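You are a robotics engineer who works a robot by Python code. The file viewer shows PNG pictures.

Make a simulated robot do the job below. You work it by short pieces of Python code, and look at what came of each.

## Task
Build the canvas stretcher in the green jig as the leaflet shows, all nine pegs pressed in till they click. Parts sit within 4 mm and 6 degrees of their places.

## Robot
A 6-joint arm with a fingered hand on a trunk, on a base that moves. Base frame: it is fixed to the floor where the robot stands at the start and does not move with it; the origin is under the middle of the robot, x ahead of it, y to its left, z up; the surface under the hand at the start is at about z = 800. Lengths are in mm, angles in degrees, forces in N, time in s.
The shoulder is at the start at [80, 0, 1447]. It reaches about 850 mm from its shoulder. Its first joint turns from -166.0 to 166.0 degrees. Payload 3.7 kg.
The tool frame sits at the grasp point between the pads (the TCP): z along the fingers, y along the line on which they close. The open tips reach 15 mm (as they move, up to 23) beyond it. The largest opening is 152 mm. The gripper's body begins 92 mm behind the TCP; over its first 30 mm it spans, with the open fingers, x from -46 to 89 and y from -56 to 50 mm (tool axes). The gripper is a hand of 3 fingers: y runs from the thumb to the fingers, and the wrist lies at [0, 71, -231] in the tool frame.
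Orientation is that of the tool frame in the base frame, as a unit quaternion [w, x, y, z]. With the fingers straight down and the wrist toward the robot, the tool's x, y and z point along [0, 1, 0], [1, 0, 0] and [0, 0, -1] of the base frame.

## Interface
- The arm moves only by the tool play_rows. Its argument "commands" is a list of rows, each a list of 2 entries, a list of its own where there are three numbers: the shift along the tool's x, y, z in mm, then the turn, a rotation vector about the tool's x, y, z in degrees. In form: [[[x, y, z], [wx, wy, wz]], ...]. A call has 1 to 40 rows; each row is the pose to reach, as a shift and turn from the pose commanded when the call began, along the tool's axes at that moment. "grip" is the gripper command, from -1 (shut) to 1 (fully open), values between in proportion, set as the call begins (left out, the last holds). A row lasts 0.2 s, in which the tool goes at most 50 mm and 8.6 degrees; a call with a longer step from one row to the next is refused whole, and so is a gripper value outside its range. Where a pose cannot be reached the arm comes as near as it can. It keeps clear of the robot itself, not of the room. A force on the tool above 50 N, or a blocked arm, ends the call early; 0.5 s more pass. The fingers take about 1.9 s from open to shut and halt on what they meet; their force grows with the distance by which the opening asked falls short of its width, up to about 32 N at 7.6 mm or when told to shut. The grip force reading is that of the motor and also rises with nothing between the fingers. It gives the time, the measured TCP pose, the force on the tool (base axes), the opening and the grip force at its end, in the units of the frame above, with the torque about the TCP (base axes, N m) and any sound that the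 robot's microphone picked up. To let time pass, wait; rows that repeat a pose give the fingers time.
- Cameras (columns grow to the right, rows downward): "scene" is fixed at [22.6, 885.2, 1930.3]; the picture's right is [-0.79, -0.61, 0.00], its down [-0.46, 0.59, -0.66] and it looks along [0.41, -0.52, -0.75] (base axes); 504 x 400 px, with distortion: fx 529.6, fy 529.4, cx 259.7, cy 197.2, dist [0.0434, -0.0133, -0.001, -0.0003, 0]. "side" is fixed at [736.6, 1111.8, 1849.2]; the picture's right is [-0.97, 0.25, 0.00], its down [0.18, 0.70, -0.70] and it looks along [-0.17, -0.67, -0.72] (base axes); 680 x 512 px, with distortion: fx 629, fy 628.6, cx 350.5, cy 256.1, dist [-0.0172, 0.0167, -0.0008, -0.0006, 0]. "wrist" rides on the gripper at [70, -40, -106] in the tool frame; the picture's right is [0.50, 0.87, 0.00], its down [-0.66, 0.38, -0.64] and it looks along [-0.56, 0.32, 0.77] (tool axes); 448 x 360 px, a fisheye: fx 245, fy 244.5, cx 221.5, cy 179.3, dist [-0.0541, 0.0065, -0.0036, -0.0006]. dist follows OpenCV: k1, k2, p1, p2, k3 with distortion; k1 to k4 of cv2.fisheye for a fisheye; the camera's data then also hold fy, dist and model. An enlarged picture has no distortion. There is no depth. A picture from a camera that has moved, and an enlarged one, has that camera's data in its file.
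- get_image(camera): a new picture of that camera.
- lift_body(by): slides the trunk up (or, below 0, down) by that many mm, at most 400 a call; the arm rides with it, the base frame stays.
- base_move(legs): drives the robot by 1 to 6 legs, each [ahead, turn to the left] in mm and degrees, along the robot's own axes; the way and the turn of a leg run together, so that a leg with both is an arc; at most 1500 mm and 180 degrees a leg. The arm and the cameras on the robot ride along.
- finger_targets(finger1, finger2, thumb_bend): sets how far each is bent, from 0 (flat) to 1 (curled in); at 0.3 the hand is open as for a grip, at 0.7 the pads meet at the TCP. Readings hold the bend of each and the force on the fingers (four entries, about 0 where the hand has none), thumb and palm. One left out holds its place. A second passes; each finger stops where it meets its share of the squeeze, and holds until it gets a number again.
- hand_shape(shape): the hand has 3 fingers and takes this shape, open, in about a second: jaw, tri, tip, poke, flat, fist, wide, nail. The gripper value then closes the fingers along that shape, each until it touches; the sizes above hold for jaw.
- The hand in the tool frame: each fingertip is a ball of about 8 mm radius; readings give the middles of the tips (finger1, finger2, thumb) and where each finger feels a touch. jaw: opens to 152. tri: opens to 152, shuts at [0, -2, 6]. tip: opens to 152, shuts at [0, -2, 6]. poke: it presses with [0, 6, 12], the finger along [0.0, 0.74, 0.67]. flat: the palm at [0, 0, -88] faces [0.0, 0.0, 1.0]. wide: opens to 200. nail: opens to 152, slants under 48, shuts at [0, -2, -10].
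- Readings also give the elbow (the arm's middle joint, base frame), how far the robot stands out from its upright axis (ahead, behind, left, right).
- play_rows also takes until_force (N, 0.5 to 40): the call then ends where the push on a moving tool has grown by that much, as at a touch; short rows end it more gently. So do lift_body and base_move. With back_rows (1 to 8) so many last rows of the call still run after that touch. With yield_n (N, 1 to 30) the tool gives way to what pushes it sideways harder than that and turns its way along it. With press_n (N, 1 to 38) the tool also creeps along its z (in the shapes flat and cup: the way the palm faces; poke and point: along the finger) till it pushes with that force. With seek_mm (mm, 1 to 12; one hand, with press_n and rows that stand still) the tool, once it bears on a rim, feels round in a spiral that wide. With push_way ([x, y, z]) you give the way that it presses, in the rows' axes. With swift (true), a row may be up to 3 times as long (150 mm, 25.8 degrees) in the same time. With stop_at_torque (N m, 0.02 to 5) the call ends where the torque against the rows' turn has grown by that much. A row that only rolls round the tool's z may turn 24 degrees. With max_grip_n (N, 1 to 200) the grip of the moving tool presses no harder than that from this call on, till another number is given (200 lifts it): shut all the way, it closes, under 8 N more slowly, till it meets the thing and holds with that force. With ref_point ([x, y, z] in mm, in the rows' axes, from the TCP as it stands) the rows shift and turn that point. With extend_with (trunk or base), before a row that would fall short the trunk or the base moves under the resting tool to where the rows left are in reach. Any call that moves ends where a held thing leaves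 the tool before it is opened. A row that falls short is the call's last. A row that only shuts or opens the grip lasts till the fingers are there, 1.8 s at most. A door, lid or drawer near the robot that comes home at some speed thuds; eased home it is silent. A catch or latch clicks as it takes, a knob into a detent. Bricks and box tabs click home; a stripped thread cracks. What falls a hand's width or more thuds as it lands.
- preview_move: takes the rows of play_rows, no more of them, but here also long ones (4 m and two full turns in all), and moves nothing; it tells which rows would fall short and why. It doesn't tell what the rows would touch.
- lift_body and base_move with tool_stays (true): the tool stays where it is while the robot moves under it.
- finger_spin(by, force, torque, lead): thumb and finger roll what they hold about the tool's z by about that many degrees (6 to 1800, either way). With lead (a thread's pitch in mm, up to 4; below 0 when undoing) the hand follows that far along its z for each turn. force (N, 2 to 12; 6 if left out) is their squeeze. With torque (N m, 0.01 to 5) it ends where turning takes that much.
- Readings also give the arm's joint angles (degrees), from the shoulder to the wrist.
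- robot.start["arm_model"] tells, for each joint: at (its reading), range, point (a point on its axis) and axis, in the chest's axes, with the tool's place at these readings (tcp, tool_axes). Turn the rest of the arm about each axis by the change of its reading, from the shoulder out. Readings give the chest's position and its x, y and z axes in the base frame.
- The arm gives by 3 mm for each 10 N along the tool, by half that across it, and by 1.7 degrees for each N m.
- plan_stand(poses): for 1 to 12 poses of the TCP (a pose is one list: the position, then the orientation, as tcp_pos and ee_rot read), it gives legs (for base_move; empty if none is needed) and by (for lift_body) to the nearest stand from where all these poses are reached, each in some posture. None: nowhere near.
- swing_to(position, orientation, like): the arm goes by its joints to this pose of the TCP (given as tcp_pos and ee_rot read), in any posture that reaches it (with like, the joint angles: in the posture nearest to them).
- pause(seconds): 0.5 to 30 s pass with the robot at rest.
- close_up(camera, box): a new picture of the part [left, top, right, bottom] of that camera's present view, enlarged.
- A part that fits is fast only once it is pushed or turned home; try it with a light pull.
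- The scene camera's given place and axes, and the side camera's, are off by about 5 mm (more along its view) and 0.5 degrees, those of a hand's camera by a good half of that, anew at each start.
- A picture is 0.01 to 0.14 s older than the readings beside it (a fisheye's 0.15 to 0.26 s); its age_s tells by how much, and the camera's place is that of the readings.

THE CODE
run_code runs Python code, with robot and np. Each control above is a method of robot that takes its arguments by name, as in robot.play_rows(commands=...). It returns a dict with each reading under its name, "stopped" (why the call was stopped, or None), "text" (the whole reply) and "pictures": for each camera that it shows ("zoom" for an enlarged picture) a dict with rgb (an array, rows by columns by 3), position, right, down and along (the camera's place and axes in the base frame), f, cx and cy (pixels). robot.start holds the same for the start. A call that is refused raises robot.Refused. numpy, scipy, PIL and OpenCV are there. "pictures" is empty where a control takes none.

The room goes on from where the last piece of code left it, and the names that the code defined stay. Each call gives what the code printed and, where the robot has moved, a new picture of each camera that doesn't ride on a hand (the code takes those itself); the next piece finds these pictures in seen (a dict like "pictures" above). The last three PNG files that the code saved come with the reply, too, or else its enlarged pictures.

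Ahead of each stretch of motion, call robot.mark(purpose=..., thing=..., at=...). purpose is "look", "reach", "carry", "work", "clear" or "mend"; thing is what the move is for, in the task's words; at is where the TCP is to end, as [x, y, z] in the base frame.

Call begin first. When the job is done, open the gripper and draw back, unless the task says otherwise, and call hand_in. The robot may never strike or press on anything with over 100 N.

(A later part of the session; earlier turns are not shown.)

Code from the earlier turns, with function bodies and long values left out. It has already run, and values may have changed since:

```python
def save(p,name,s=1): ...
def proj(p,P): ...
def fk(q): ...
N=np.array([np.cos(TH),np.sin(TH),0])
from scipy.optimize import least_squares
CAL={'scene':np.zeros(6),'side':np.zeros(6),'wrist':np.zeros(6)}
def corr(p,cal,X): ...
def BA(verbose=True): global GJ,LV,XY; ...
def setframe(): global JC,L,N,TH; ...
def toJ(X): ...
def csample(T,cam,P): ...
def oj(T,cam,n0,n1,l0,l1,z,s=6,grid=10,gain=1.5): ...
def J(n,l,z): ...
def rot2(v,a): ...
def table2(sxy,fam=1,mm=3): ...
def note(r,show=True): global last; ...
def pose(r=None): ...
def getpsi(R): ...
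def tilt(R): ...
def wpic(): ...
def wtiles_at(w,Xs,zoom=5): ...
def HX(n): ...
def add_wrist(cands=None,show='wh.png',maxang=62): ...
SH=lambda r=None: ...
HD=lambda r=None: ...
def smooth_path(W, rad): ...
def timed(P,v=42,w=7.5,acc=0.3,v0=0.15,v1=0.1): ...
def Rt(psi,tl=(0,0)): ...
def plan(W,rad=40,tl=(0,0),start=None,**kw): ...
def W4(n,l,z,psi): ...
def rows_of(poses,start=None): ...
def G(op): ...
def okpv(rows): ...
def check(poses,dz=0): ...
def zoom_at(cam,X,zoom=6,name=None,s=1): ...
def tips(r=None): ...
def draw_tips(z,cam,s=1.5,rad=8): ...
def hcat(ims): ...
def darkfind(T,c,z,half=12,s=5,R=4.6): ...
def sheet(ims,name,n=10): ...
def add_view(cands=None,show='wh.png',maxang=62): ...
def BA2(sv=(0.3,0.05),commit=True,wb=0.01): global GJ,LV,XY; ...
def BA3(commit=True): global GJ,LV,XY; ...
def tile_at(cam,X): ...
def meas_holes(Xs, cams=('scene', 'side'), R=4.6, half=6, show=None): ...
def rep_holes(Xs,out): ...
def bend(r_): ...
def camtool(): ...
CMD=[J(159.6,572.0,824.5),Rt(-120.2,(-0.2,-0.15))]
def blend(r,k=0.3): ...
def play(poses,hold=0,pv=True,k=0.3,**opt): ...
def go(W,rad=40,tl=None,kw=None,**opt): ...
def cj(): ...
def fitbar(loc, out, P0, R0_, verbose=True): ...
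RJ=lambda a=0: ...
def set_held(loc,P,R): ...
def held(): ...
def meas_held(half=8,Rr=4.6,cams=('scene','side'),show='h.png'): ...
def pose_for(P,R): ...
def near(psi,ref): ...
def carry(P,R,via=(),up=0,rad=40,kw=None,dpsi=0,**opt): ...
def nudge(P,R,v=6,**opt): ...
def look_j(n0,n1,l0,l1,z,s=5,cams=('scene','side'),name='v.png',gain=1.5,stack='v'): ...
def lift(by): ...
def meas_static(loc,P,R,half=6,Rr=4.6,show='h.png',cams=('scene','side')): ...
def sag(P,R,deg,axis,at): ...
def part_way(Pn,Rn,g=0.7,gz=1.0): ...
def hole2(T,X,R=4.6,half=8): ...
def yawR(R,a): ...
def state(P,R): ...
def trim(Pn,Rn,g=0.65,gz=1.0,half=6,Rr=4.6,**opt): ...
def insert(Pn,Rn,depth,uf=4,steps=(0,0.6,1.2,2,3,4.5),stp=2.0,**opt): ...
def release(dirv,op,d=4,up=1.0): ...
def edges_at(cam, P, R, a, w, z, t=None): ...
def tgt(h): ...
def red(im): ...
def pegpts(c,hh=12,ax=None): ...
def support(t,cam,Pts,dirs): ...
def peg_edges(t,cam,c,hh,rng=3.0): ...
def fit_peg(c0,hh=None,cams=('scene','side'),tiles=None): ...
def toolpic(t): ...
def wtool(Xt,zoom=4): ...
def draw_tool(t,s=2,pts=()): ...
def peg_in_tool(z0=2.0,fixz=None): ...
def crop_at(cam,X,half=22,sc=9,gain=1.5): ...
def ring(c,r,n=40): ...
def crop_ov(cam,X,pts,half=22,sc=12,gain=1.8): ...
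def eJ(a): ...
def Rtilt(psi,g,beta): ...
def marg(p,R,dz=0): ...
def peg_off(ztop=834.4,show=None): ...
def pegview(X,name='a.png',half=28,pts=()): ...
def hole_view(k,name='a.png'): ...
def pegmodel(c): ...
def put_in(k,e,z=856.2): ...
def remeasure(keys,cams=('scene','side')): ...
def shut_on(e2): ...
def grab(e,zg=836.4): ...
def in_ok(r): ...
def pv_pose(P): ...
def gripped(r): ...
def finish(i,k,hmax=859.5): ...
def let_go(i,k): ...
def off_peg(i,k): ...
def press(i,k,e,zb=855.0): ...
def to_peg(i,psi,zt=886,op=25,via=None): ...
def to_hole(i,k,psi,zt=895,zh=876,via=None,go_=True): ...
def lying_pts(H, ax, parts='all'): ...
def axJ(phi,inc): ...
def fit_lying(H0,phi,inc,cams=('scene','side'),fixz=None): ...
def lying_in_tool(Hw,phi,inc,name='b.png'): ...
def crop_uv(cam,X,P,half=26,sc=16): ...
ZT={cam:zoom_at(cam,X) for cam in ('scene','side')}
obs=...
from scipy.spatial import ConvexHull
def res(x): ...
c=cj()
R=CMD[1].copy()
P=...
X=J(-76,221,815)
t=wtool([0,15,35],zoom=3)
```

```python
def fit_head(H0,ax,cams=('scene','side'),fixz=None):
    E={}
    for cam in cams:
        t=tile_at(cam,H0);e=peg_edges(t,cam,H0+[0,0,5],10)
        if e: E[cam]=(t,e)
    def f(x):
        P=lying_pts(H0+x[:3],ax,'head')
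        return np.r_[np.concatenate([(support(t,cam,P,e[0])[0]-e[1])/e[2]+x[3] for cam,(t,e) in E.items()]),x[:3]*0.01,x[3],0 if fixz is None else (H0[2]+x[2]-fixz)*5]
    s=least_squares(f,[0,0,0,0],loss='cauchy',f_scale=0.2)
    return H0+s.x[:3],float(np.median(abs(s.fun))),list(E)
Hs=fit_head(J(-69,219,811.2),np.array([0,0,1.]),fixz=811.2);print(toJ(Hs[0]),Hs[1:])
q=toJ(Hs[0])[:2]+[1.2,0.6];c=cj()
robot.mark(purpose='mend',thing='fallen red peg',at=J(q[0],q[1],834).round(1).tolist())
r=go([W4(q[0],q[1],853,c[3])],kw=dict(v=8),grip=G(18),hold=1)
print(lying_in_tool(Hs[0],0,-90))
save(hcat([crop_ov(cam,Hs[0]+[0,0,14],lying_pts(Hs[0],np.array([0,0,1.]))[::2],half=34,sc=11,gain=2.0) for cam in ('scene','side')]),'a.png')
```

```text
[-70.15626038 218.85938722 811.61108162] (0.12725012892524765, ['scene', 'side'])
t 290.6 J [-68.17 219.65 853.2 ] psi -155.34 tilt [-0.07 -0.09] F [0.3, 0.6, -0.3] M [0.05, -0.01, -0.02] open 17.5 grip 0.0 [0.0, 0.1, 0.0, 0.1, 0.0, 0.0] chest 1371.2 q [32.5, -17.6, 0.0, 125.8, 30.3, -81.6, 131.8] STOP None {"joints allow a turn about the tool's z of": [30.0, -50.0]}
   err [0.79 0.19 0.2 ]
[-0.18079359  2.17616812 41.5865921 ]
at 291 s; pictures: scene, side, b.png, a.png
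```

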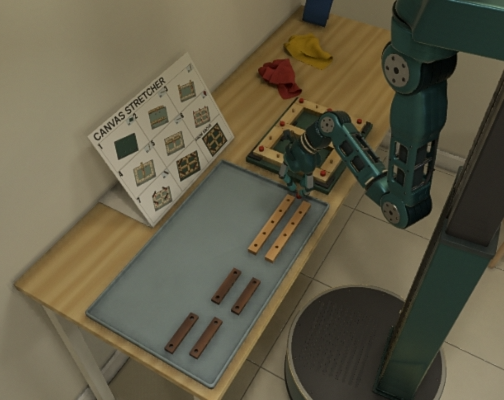

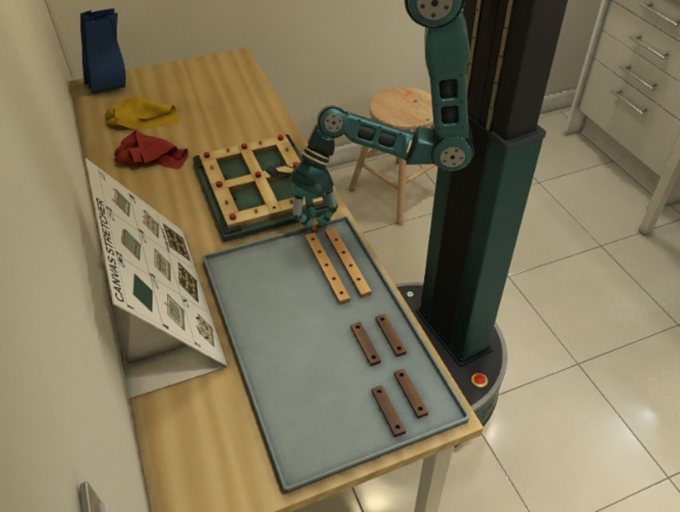

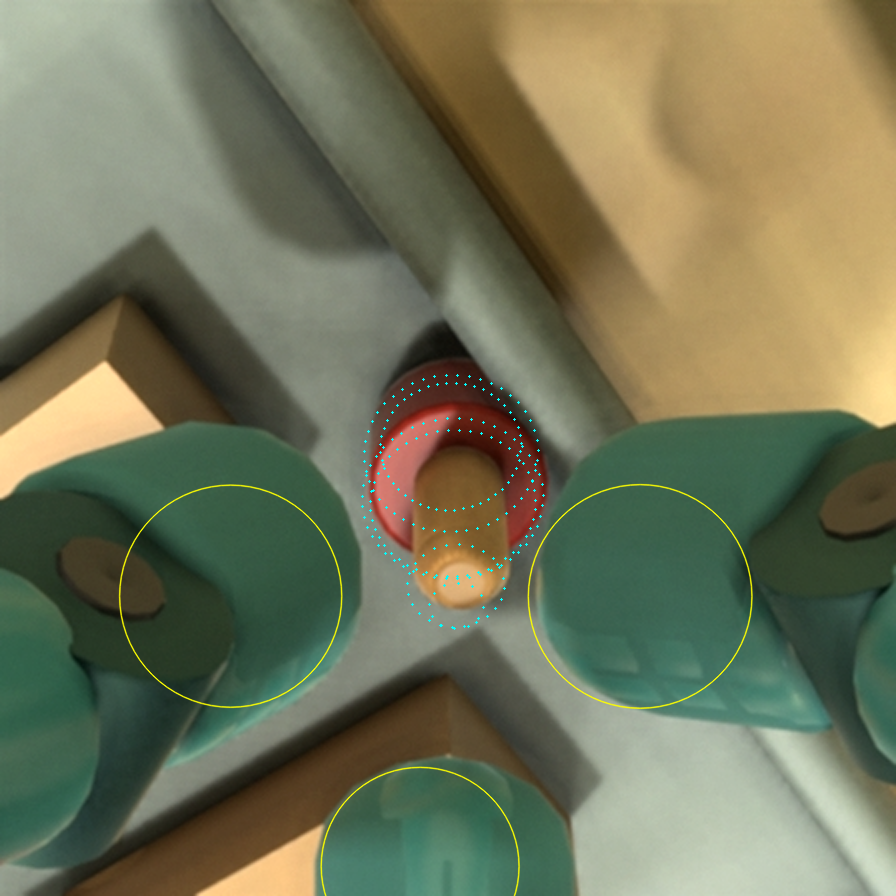

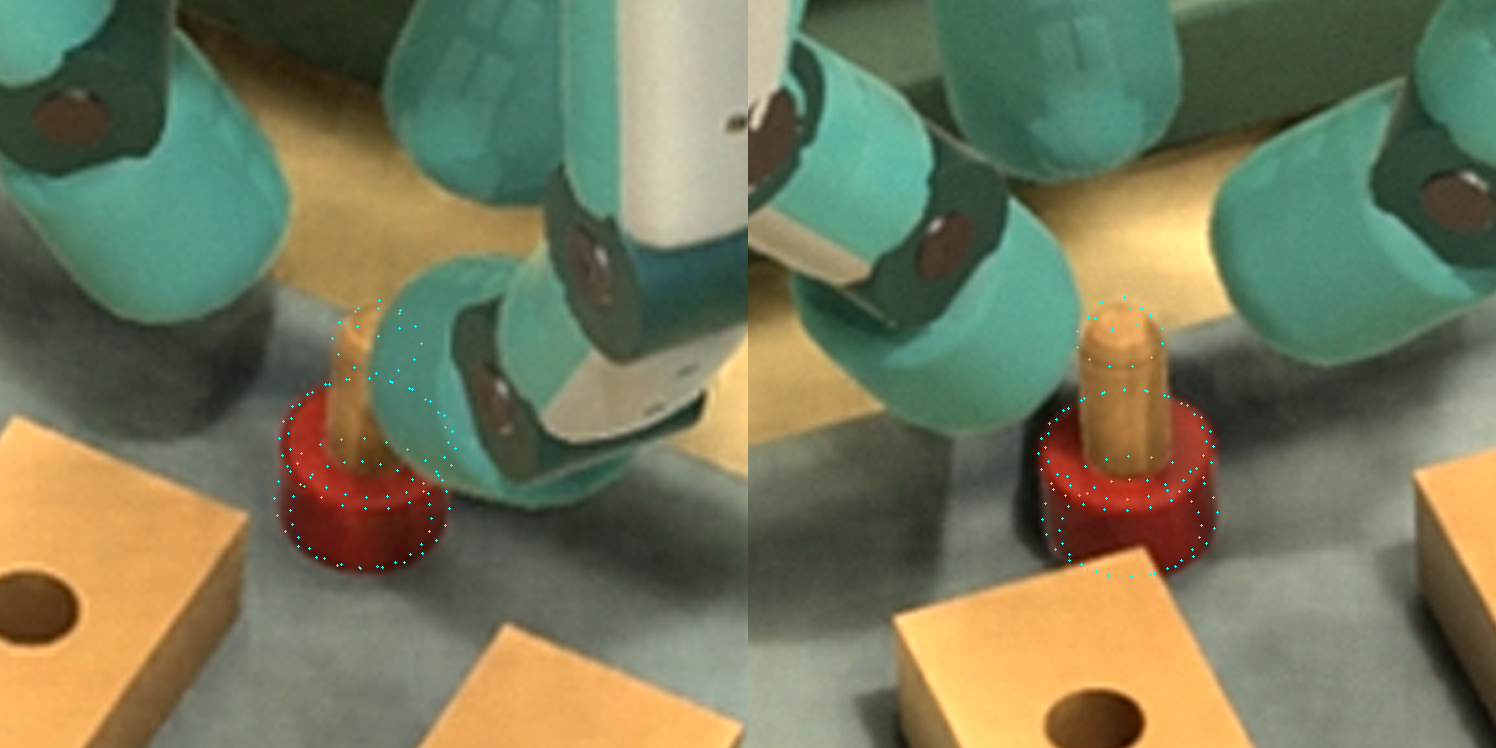

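```python
c=cj()
r=go([W4(c[0]-0.3,c[1]-1.0,834.4,c[3])],kw=dict(v=10))
print(r.get('touch'))
if r['contact_force'][2]<3:
    r=play([tuple(CMD)],hold=4,grip=-1,max_grip_n=3.5,k=0)
print(r['fingertips'],r.get('touch'))
print(lying_in_tool(Hs[0],0,-90))
save(hcat([crop_ov(cam,Hs[0]+[0,0,10],lying_pts(Hs[0],np.array([0,0,1.]))[::2],half=30,sc=12,gain=2.0) for cam in ('scene','side')]),'a.png')
```

```text
t 292.0 J [-67.74 219.09 834.4 ] psi -155.34 tilt [-0.07 -0.09] F [-0.1, 0.3, 0.6] M [0.01, -0.05, 0.02] open 17.5 grip 0.0 [0.1, 0.0, 0.0, 0.0, 0.1, 0.0] chest 1371.2 q [32.7, -17.8, 0.0, 121.9, 30.7, -78.2, 129.4] STOP None {"joints allow a turn about the tool's z of": [20.0, -50.0]}
   err [1.28 0.57 0.  ]
None
t 293.5 J [-67.84 219.1  834.3 ] psi -155.34 tilt [-0.07 -0.09] F [0.8, 0.8, 0.0] M [0.02, 0.0, 0.02] open 5.6 grip 3.5 [3.3, 2.9, 0.0, 0.0, 2.6, 0.0] chest 1371.2 q [32.7, -17.8, 0.0, 121.9, 30.7, -78.2, 129.4] STOP None {'mean force': [0.02, -0.08, 0.28], 'touch': [[3.2, 2.3, 6.5], [-4.0, 1.6, 5.8], [-0.6, -4.1, 6.6]], "joints allow a turn about the tool's z of": [20.0, -50.0]}
   err [ 0.8   0.41 -0.1 ]
[[8.6, 6.1, 5.9], [-9.6, 6.1, 6.2], [-0.1, -10.4, 5.5]] [[3.2, 2.3, 6.5], [-4.0, 1.6, 5.8], [-0.6, -4.1, 6.6]]
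[-0.78429048  2.22654668 22.68544787]
at 294 s; pictures: scene, side, b.png, a.png
```

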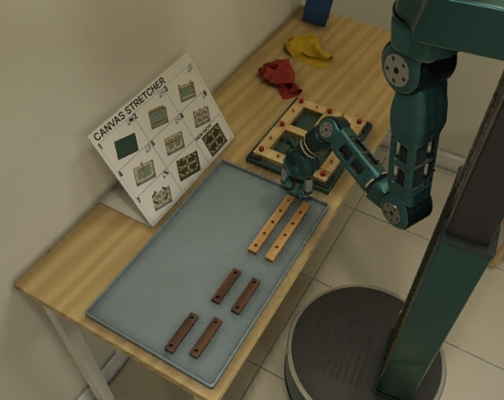

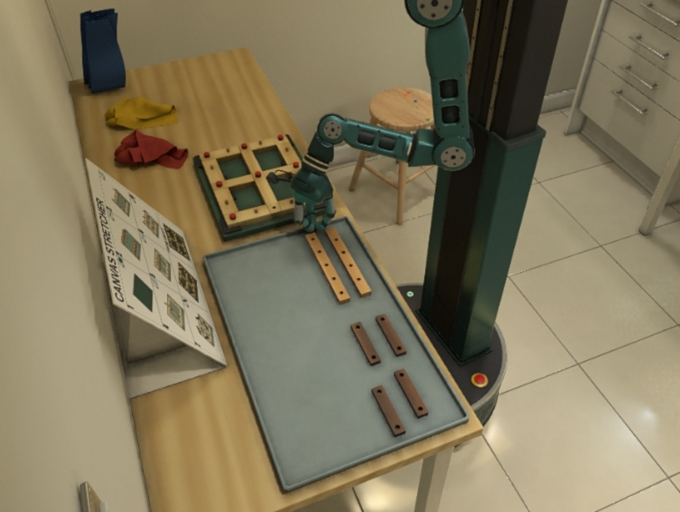

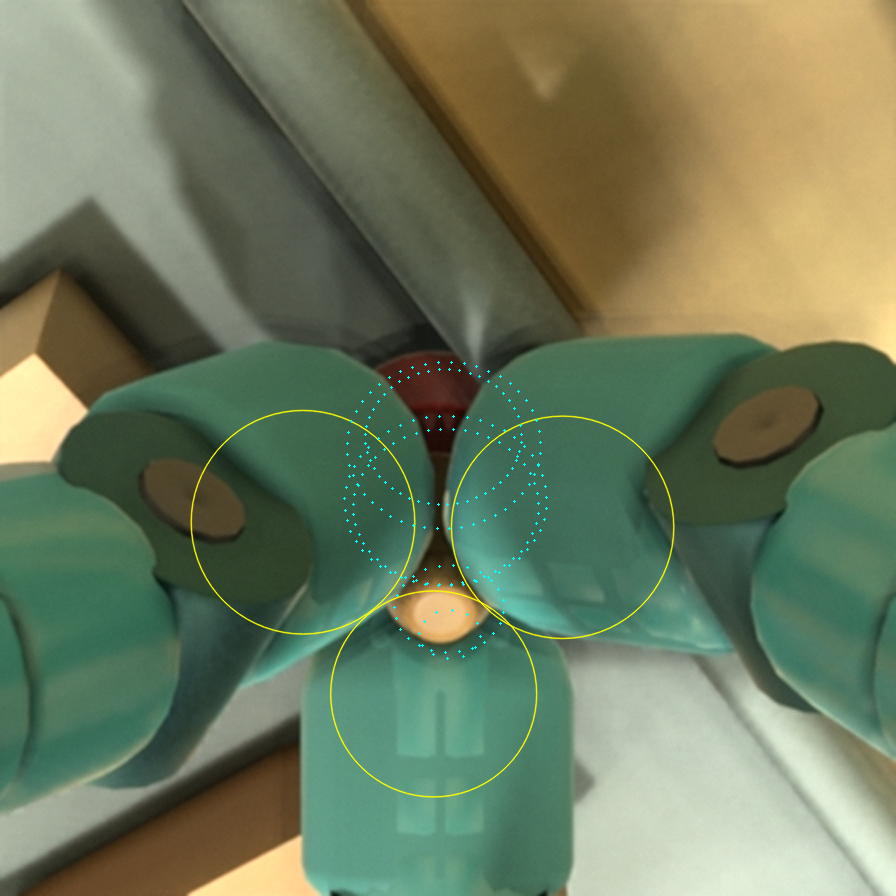

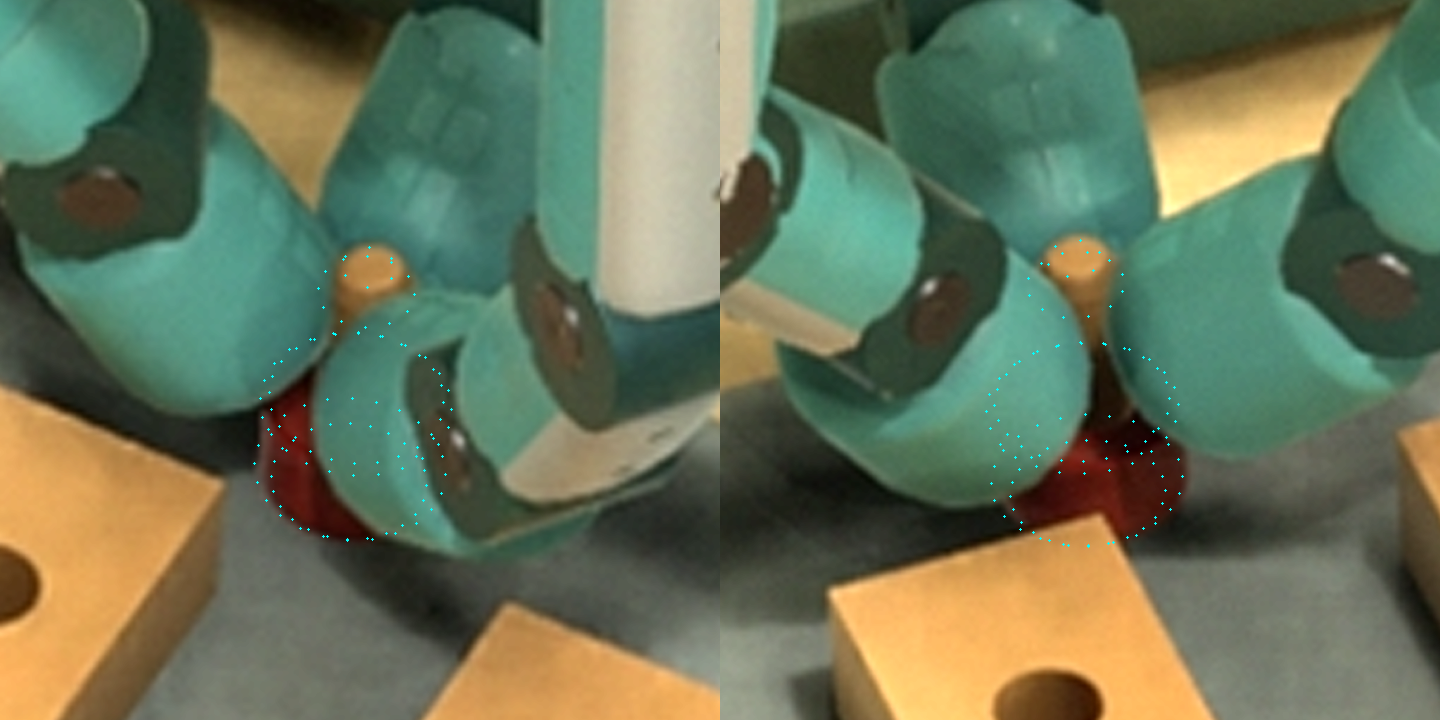

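```python
def tpath(W,psi0,psi1,ref,rad=20,**kw):
    # W: list of (n,l,z,beta) for the tool point ref; the first is the start
    P=timed(smooth_path([np.r_[J(*w[:3]),w[3]] for w in W],rad),**kw);out=[]
    for i,q in enumerate(P):
        f=(i+1)/len(P);R=Rtilt(psi0+(psi1-psi0)*f,0,q[3]);out.append((q[:3]-R@np.array(ref,float),R))
    return out
def refJ(ref): return toJ(CMD[0]+CMD[1]@np.array(ref,float))
ref=[0.3,0.7,22.7];s0=refJ(ref);c=cj()
TG=(45,272)
W=[(*s0,0),(s0[0],s0[1],s0[2]+24,0),(*TG,s0[2]+24,56),(*TG,819,56)]
P=tpath(W,c[3],-158,ref,rad=[(8,20),(20,14)],v=30,w=7,v0=0.15)
print(len(P),check(P));print(okpv(rows_of(P,tuple(CMD))))
robot.mark(purpose='mend',thing='fallen red peg',at=P[-1][0].round(1).tolist())
r=play(P)
print(r['fingertips'],r.get('touch'))
p,R=pose();Hh=p+R@np.array(ref);print(toJ(Hh))
save(hcat([crop_ov(cam,Hh,lying_pts(Hh,-R[:,2])[::2],half=40,sc=9,gain=1.8) for cam in ('scene','side')]),'a.png')
```

```text
12 [23.5, 20.9, 21.3, 23.1, 25.8, 29.5, 34.0, 39.5, 43.8, 45.2, 46.9, 47.4]
True
t 296.4 J [ 27.78 265.36 833.9 ] psi -157.85 tilt [ 21.48 -51.9 ] F [-0.3, -0.6, -0.5] M [0.01, 0.0, 0.0] open 5.9 grip 4.0 [2.8, 2.7, 0.1, 0.0, 2.9, 0.1] chest 1371.2 q [46.0, -18.4, 0.0, 85.6, 107.6, -67.2, 62.4] STOP None {'touch': [[3.3, 2.4, 6.3], [-4.3, 2.3, 5.8], [-0.2, -2.8, 6.5]], "joints allow a turn about the tool's z of": [20.0, -210.0]}
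   err [-0.02 -0.01  1.63]
[[8.6, 6.1, 5.9], [-9.6, 6.1, 6.2], [-0.1, -10.4, 5.5]] [[3.3, 2.4, 6.3], [-4.3, 2.3, 5.8], [-0.2, -2.8, 6.5]]
[ 44.95613366 272.15133284 820.67894137]
at 296 s; pictures: scene, side, a.png
```

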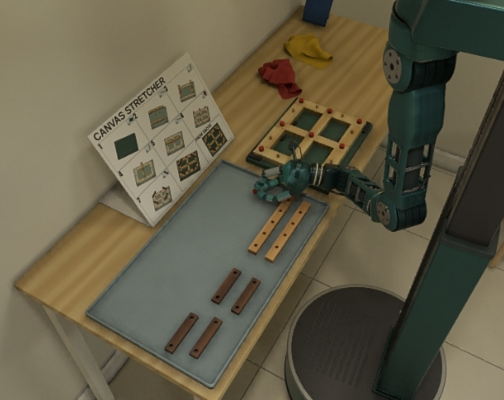

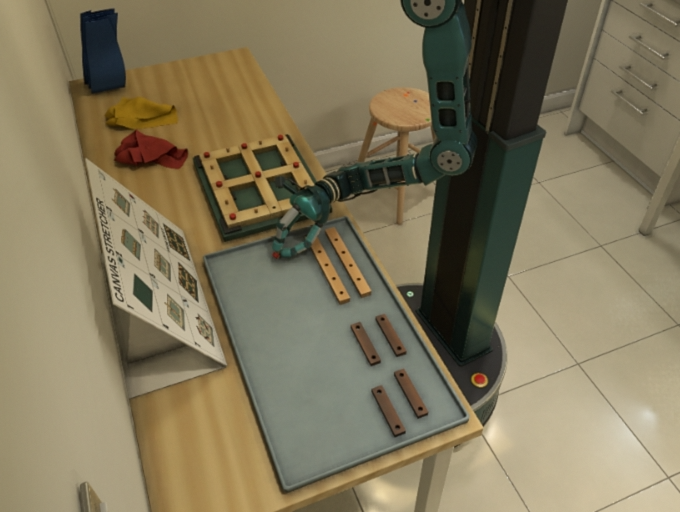

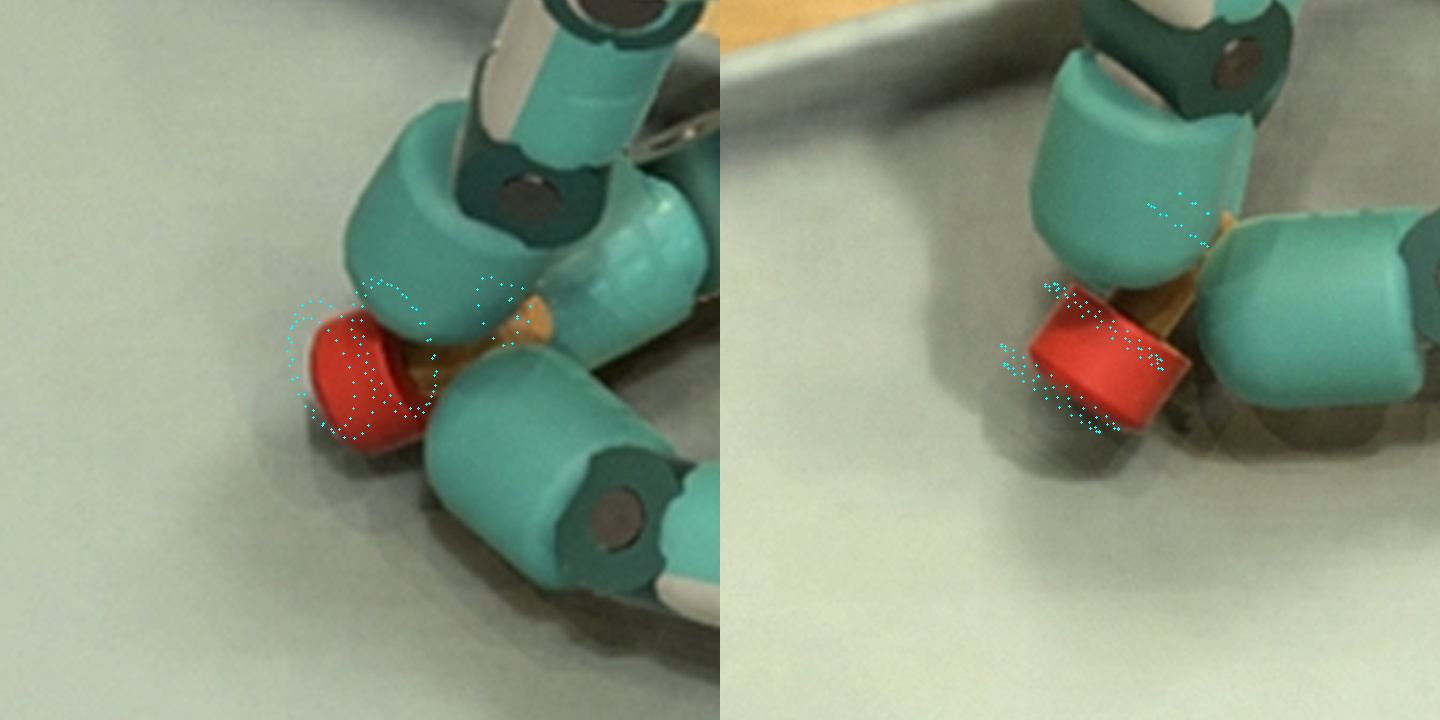

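```python
f=fit_lying(Hh-2.5*N,-158,-34);print(toJ(f[0]).round(2),f[1:])
zlow=lying_pts(f[0],axJ(f[1],f[2]),'head')[:,2].min();print('lowest',zlow)
d=float(np.clip(zlow-806.3,2,7));R=CMD[1].copy();p0=CMD[0].copy()
r=play([(p0-[0,0,d*k],R) for k in (0.4,0.8,1.0)],k=0)
print(r.get('touch'))
f=fit_lying(f[0]-[0,0,d],f[1],f[2]);print(toJ(f[0]).round(2),f[1:],lying_pts(f[0],axJ(f[1],f[2]),'head')[:,2].min())
r=play([(CMD[0].copy(),R)],hold=1,grip=G(19),k=0)
print(r.get('touch'))
save(hcat([crop_ov(cam,f[0],[],half=40,sc=9,gain=1.8) for cam in ('scene','side')]),'a.png')
```

```text
[ 42.26 272.88 820.25] (np.float64(-156.34299498072096), np.float64(-35.40602493265754), 0.12507594015922563, ['scene', 'side'])
lowest 811.5587001617855
t 297.5 J [ 27.3  264.82 827.9 ] psi -157.85 tilt [ 21.55 -51.82] F [-0.2, -0.2, 0.5] M [-0.01, -0.01, -0.04] open 5.9 grip 3.6 [2.8, 2.6, 0.1, 0.0, 3.1, 0.0] chest 1371.2 q [46.0, -17.9, 0.0, 84.0, 108.0, -67.5, 61.2] STOP None {'touch': [[2.6, 1.8, 5.7], [-3.8, 2.2, 5.6], [0.7, -3.7, 6.3]], "joints allow a turn about the tool's z of": [20.0, -210.0]}
   err [-0.49 -0.55  0.4 ]
[[2.6, 1.8, 5.7], [-3.8, 2.2, 5.6], [0.7, -3.7, 6.3]]
[ 42.51 274.13 815.69] (np.float64(-149.63859222682765), np.float64(-24.24306813651552), 0.1448439765986787, ['scene', 'side']) 806.8602880163884
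t 298.9 J [ 27.27 265.33 827.9 ] psi -157.78 tilt [ 21.48 -51.7 ] F [-0.1, 1.0, 2.5] M [-0.13, 0.03, 0.0] open 19.1 grip 0.0 [3.1, 0.0, 0.1, 0.0, 0.0, 0.0] chest 1371.2 q [45.9, -18.0, 0.0, 84.0, 108.1, -67.4, 61.1] STOP None {'mean force': [-0.3, 0.4, 0.72], 'touch': [[41.6, 30.1, -27.9], None, None], "joints allow a turn about the tool's z of": [20.0, -210.0]}
   err [-0.52 -0.04  0.4 ]
[[41.6, 30.1, -27.9], None, None]
at 299 s; pictures: scene, side, a.png
```

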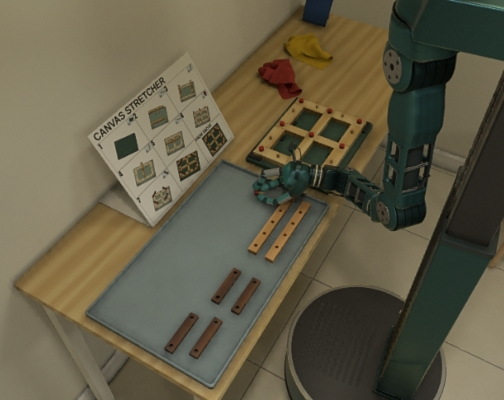

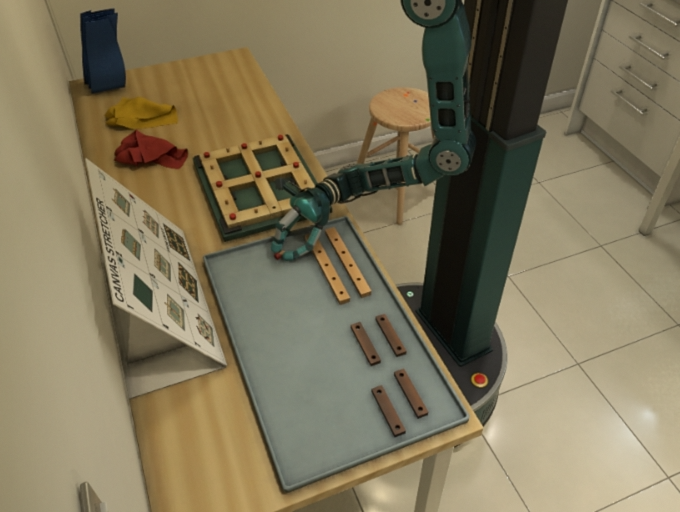

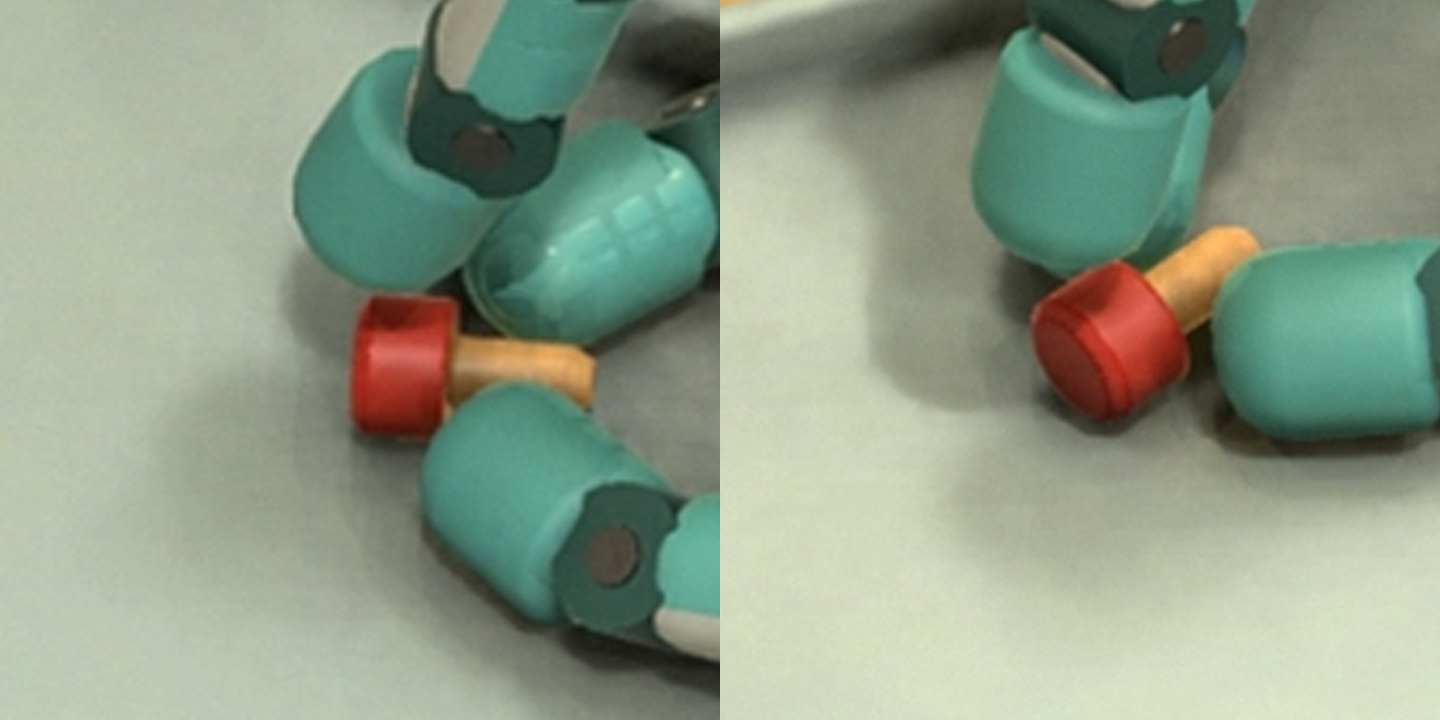

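```python
f=fit_lying(J(37,272,814),-155,0,fixz=814.1);print(toJ(f[0]).round(2),f[1:])
PIN=np.array([0.3,9.0,6.0])
s0=refJ(PIN);print(s0);hq=toJ(f[0]);ph=f[1]
W=[(*s0,56),(s0[0]-2,s0[1]-1,s0[2]+14,52),(hq[0]+1.5,hq[1]+0.7,846,0),(hq[0]+1.5,hq[1]+0.7,836,0)]
P=tpath(W,-158,ph,PIN,rad=[(6,12),(10,8)],v=30,w=7.5,v0=0.3)
print(len(P),check(P),[toJ(p+R@PIN).round(0).tolist() for p,R in P])
robot.mark(purpose='mend',thing='fallen red peg',at=P[-1][0].round(1).tolist())
r=play(P)
f=fit_lying(f[0],f[1],0,fixz=814.1);print(toJ(f[0]).round(2),f[1:])
print(lying_in_tool(f[0],f[1],f[2]))
save(hcat([crop_ov(cam,f[0]+[0,0,8],lying_pts(f[0],axJ(f[1],f[2]))[::2],half=40,sc=9,gain=1.8) for cam in ('scene','side')]),'a.png')
```

```text
[ 38.55 271.43 814.11] (np.float64(-150.77641952252813), np.float64(7.977365130796163), 0.0957499873743286, ['scene', 'side'])
[ 27.85690666 265.08969247 816.68614665]
10 [46.6, 46.2, 43.8, 39.0, 35.9, 34.3, 34.2, 29.2, 27.1, 27.5] [[27.0, 264.0, 826.0], [28.0, 265.0, 830.0], [29.0, 266.0, 834.0], [31.0, 267.0, 836.0], [33.0, 268.0, 838.0], [35.0, 269.0, 840.0], [37.0, 270.0, 842.0], [39.0, 271.0, 842.0], [40.0, 272.0, 841.0], [40.0, 272.0, 836.0]]
t 301.3 J [ 45.44 277.77 842.9 ] psi -150.58 tilt [-0.06  0.32] F [0.2, 0.0, -0.4] M [0.0, -0.01, -0.03] open 19.6 grip 0.1 [0.0, 0.0, 0.0, 0.0, 0.1, 0.0] chest 1371.2 q [12.6, -0.7, 0.0, 108.0, 22.9, -74.5, 144.7] STOP None {"joints allow a turn about the tool's z of": [20.0, -70.0]}
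   err [-2.32  0.98  0.9 ]
[ 38.52 271.23 814.1 ] (np.float64(-154.43128175203714), np.float64(1.6253822282215677), 0.09257133468120118, ['side'])
[ 2.34089007  9.08582114 28.84495547]
at 301 s; pictures: scene, side, b.png, a.png
```

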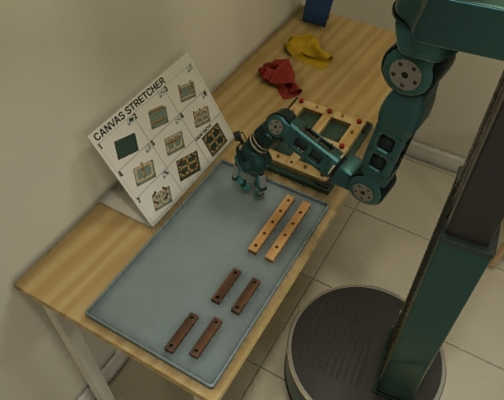

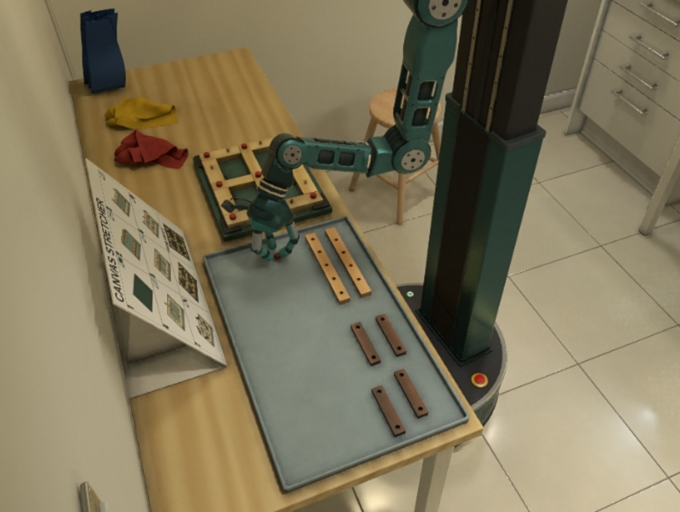

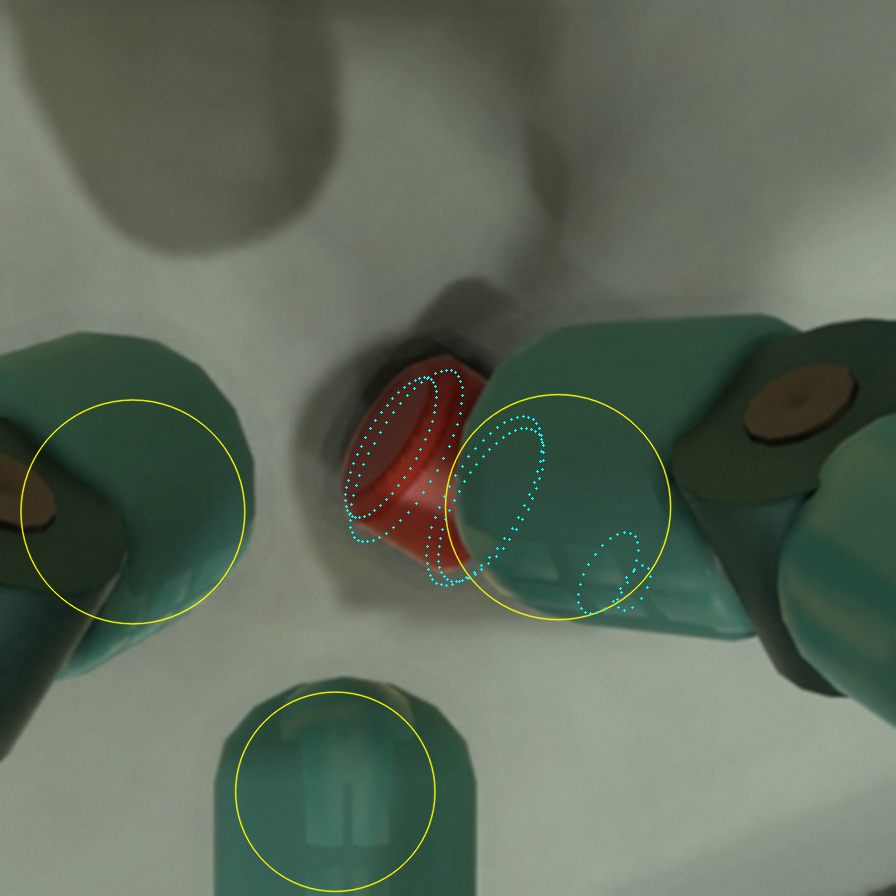

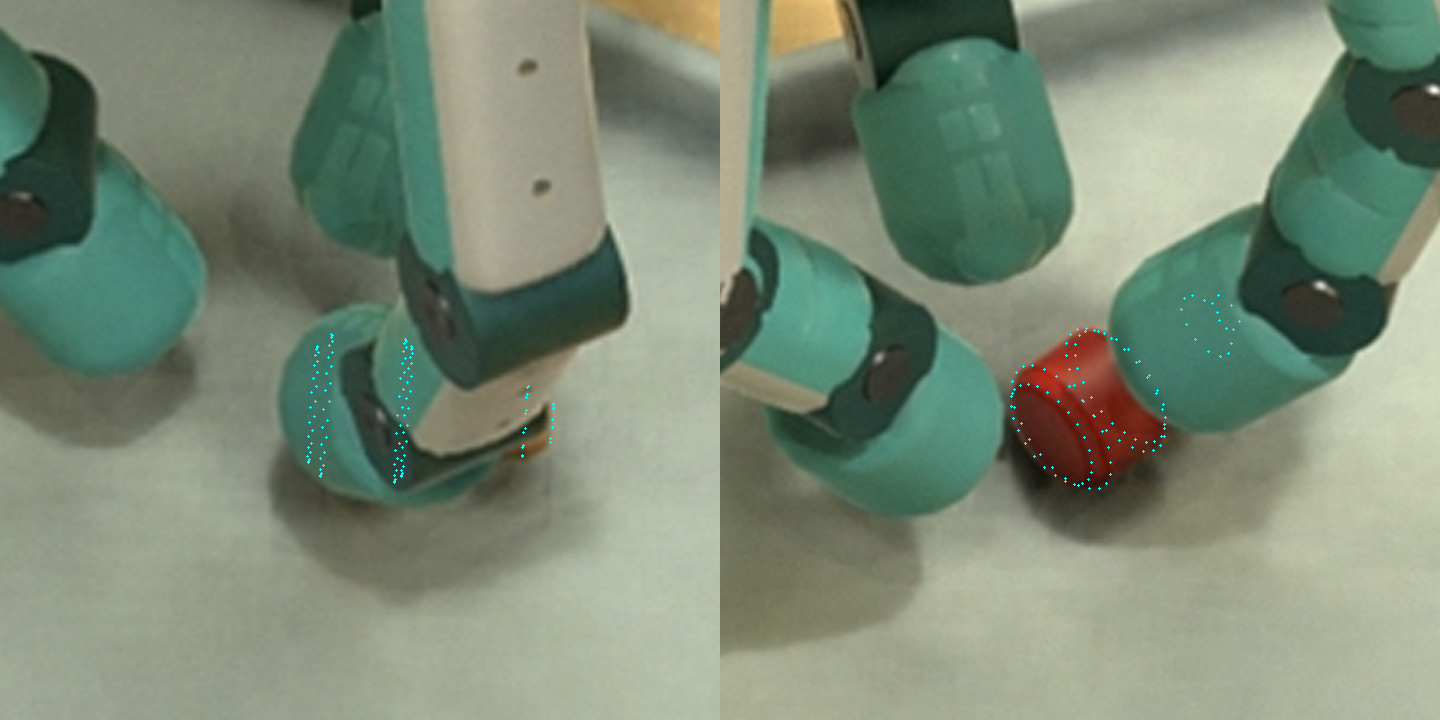

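```python
c=cj();Hl=f
r=go([W4(c[0]+3.1,c[1]-2.0,836,-154),W4(c[0]+3.1,c[1]-2.0,825.0,-154)],rad=3,tl=(0,0),kw=dict(v=8),grip=G(34))
f=fit_lying(Hl[0],Hl[1],0,fixz=814.1,cams=('side',));print(toJ(f[0]).round(2),f[1:])
print(lying_in_tool(Hl[0],-154,1))
print(r['fingertips'],r['bend'])
save(hcat([crop_ov(cam,Hl[0]+[0,0,2],lying_pts(Hl[0],axJ(-154,1))[::2],half=40,sc=9,gain=1.8) for cam in ('scene','side')]),'a.png')
```

```text
t 302.6 J [ 50.38 276.98 824.3 ] psi -153.65 tilt [-0.12  0.23] F [0.0, 1.0, -1.1] M [0.03, -0.02, 0.0] open 34.0 grip 0.1 [0.1, 0.0, 0.0, 0.0, 0.1, 0.0] chest 1371.2 q [12.2, -0.7, 0.0, 104.0, 21.4, -69.6, 146.4] STOP None {"joints allow a turn about the tool's z of": [20.0, -80.0]}
   err [ 0.22  1.9  -0.7 ]
[ 38.49 271.22 814.1 ] (np.float64(-152.36146385346578), np.float64(4.318594017209619), 0.11962098554197959, ['side'])
[-0.11350769 13.13745826 10.25883746]
[[21.8, 13.7, 5.9], [-21.5, 13.3, 5.7], [-0.1, -23.9, 6.8]] [0.61, 0.61, 0.61]
at 303 s; pictures: scene, side, b.png, a.png
```

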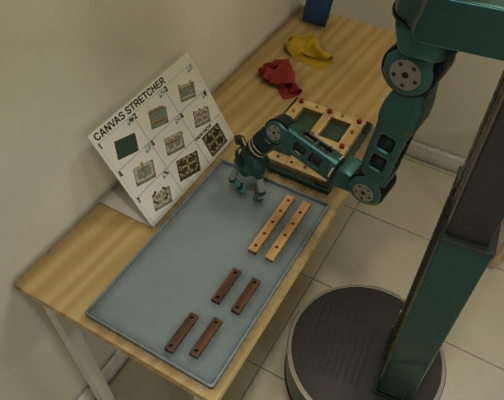

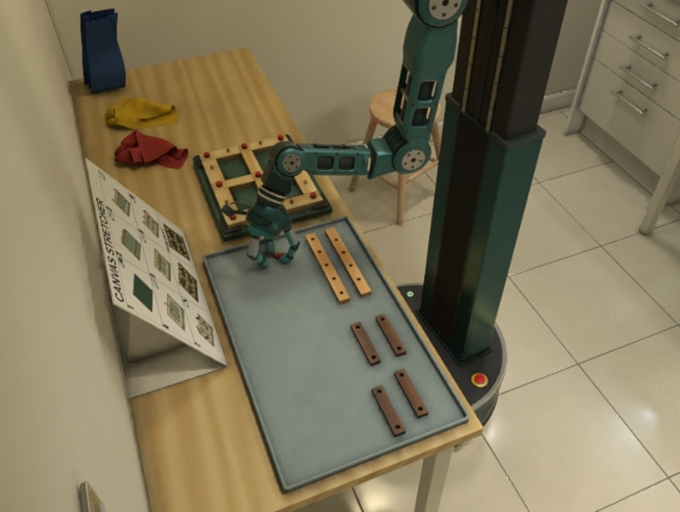

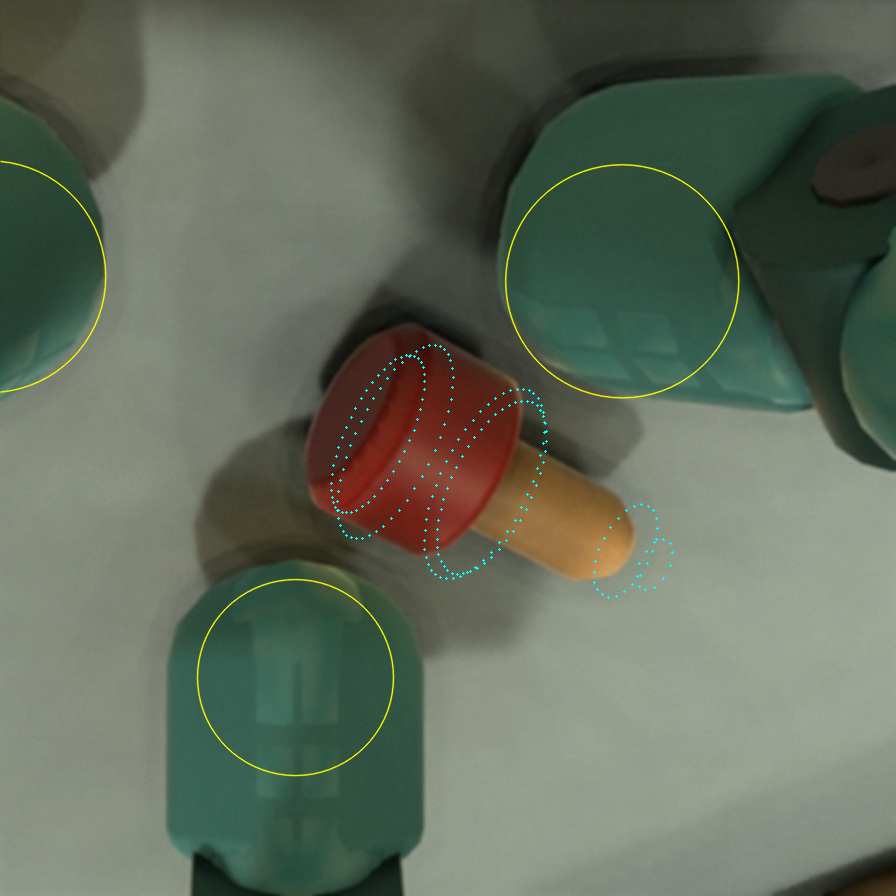

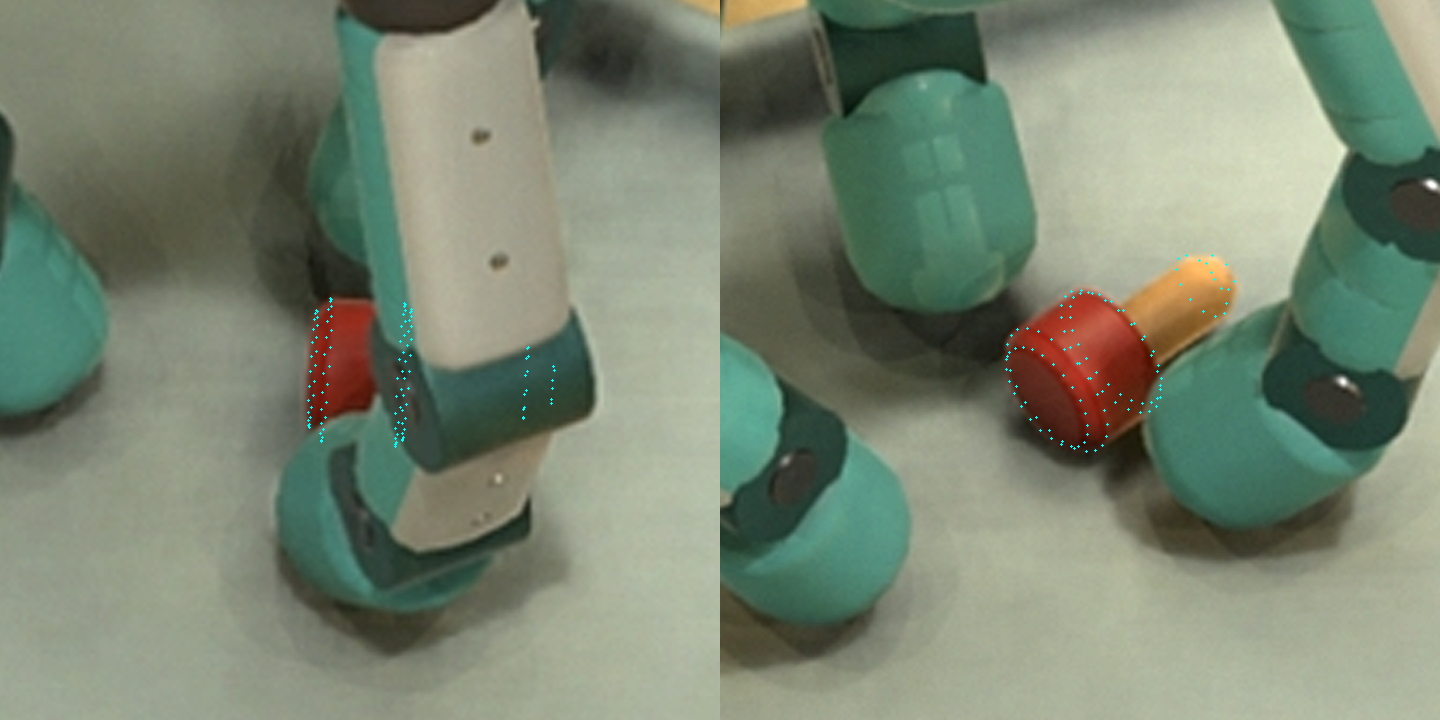

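```python
R=CMD[1].copy();p0=CMD[0]+R@np.array([0.2,0.4,0])
r=play([(p0-[0,0,d],R) for d in (1.2,2.0,2.8,3.4)],until_force=2.0,max_grip_n=4.5,k=0)
print(r.get('touch'),r['fingertips'])
print(lying_in_tool(Hl[0],-154,1))
```

```text
t 303.7 J [ 50.59 274.84 821.3 ] psi -153.65 tilt [-0.05  0.32] F [0.7, -0.4, 0.3] M [0.0, 0.01, 0.02] open 34.3 grip 0.1 [0.1, 0.1, 0.0, 0.0, 0.1, 0.0] chest 1371.2 q [12.3, -0.9, 0.0, 103.6, 21.6, -69.1, 146.1] STOP None {"joints allow a turn about the tool's z of": [20.0, -80.0]}
   err [ 0.63 -0.46 -0.09]
None [[21.8, 13.7, 5.9], [-21.5, 13.3, 5.7], [-0.1, -23.9, 6.8]]
[-2.11824842 12.3770456   7.27056622]
at 304 s; pictures: scene, side, b.png
```

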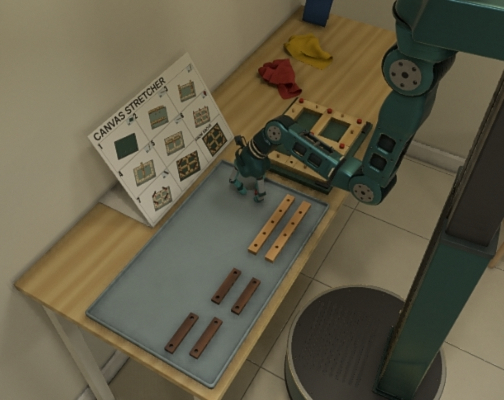

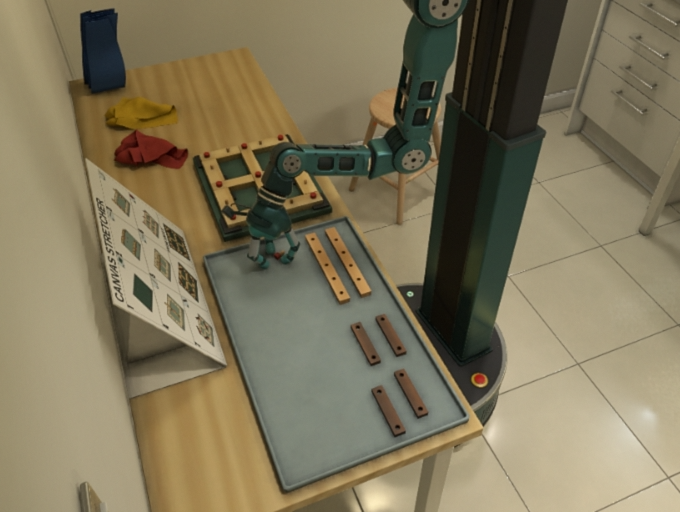

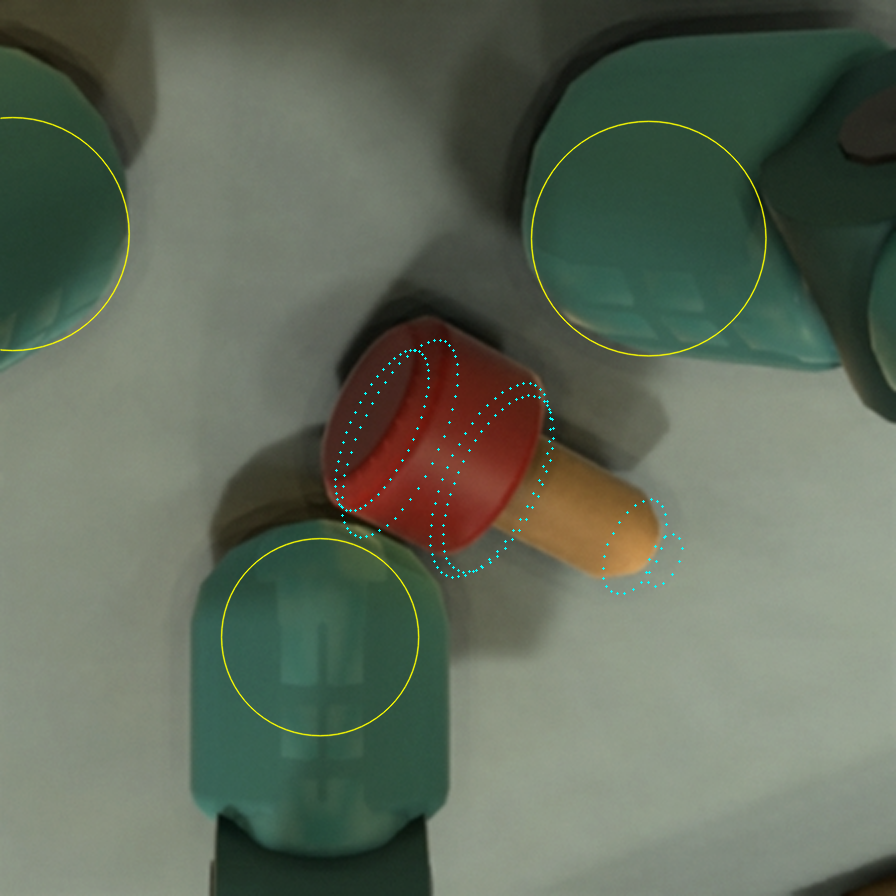

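```python
r=note(robot.finger_targets(finger1=0.683,finger2=0.683))
print(r.get('touch'),r['fingertips'],r['bend'])
print(lying_in_tool(Hl[0],-154,1))
save(hcat([crop_ov(cam,Hl[0]+[0,0,2],lying_pts(Hl[0],axJ(-154,1))[::2],half=30,sc=12,gain=1.8) for cam in ('scene','side')]),'a.png')
```

```text
t 305.0 J [ 50.49 274.85 821.3 ] psi -153.65 tilt [-0.05  0.32] F [-0.4, 0.4, 0.1] M [0.0, -0.01, 0.02] open 23.8 grip 0.1 [0.0, 0.1, 0.0, 0.0, 0.1, 0.1] chest 1371.2 q [12.4, -0.9, 0.0, 103.6, 21.6, -69.1, 146.1] STOP None {'mean force': [-0.1, -0.03, 0.08]}
None [[17.0, 10.0, 6.7], [-17.9, 9.8, 5.8], [-0.1, -23.9, 6.8]] [0.64, 0.64, 0.61]
[-2.06203265 12.29434435  7.27002568]
at 305 s; pictures: scene, side, b.png, a.png
```

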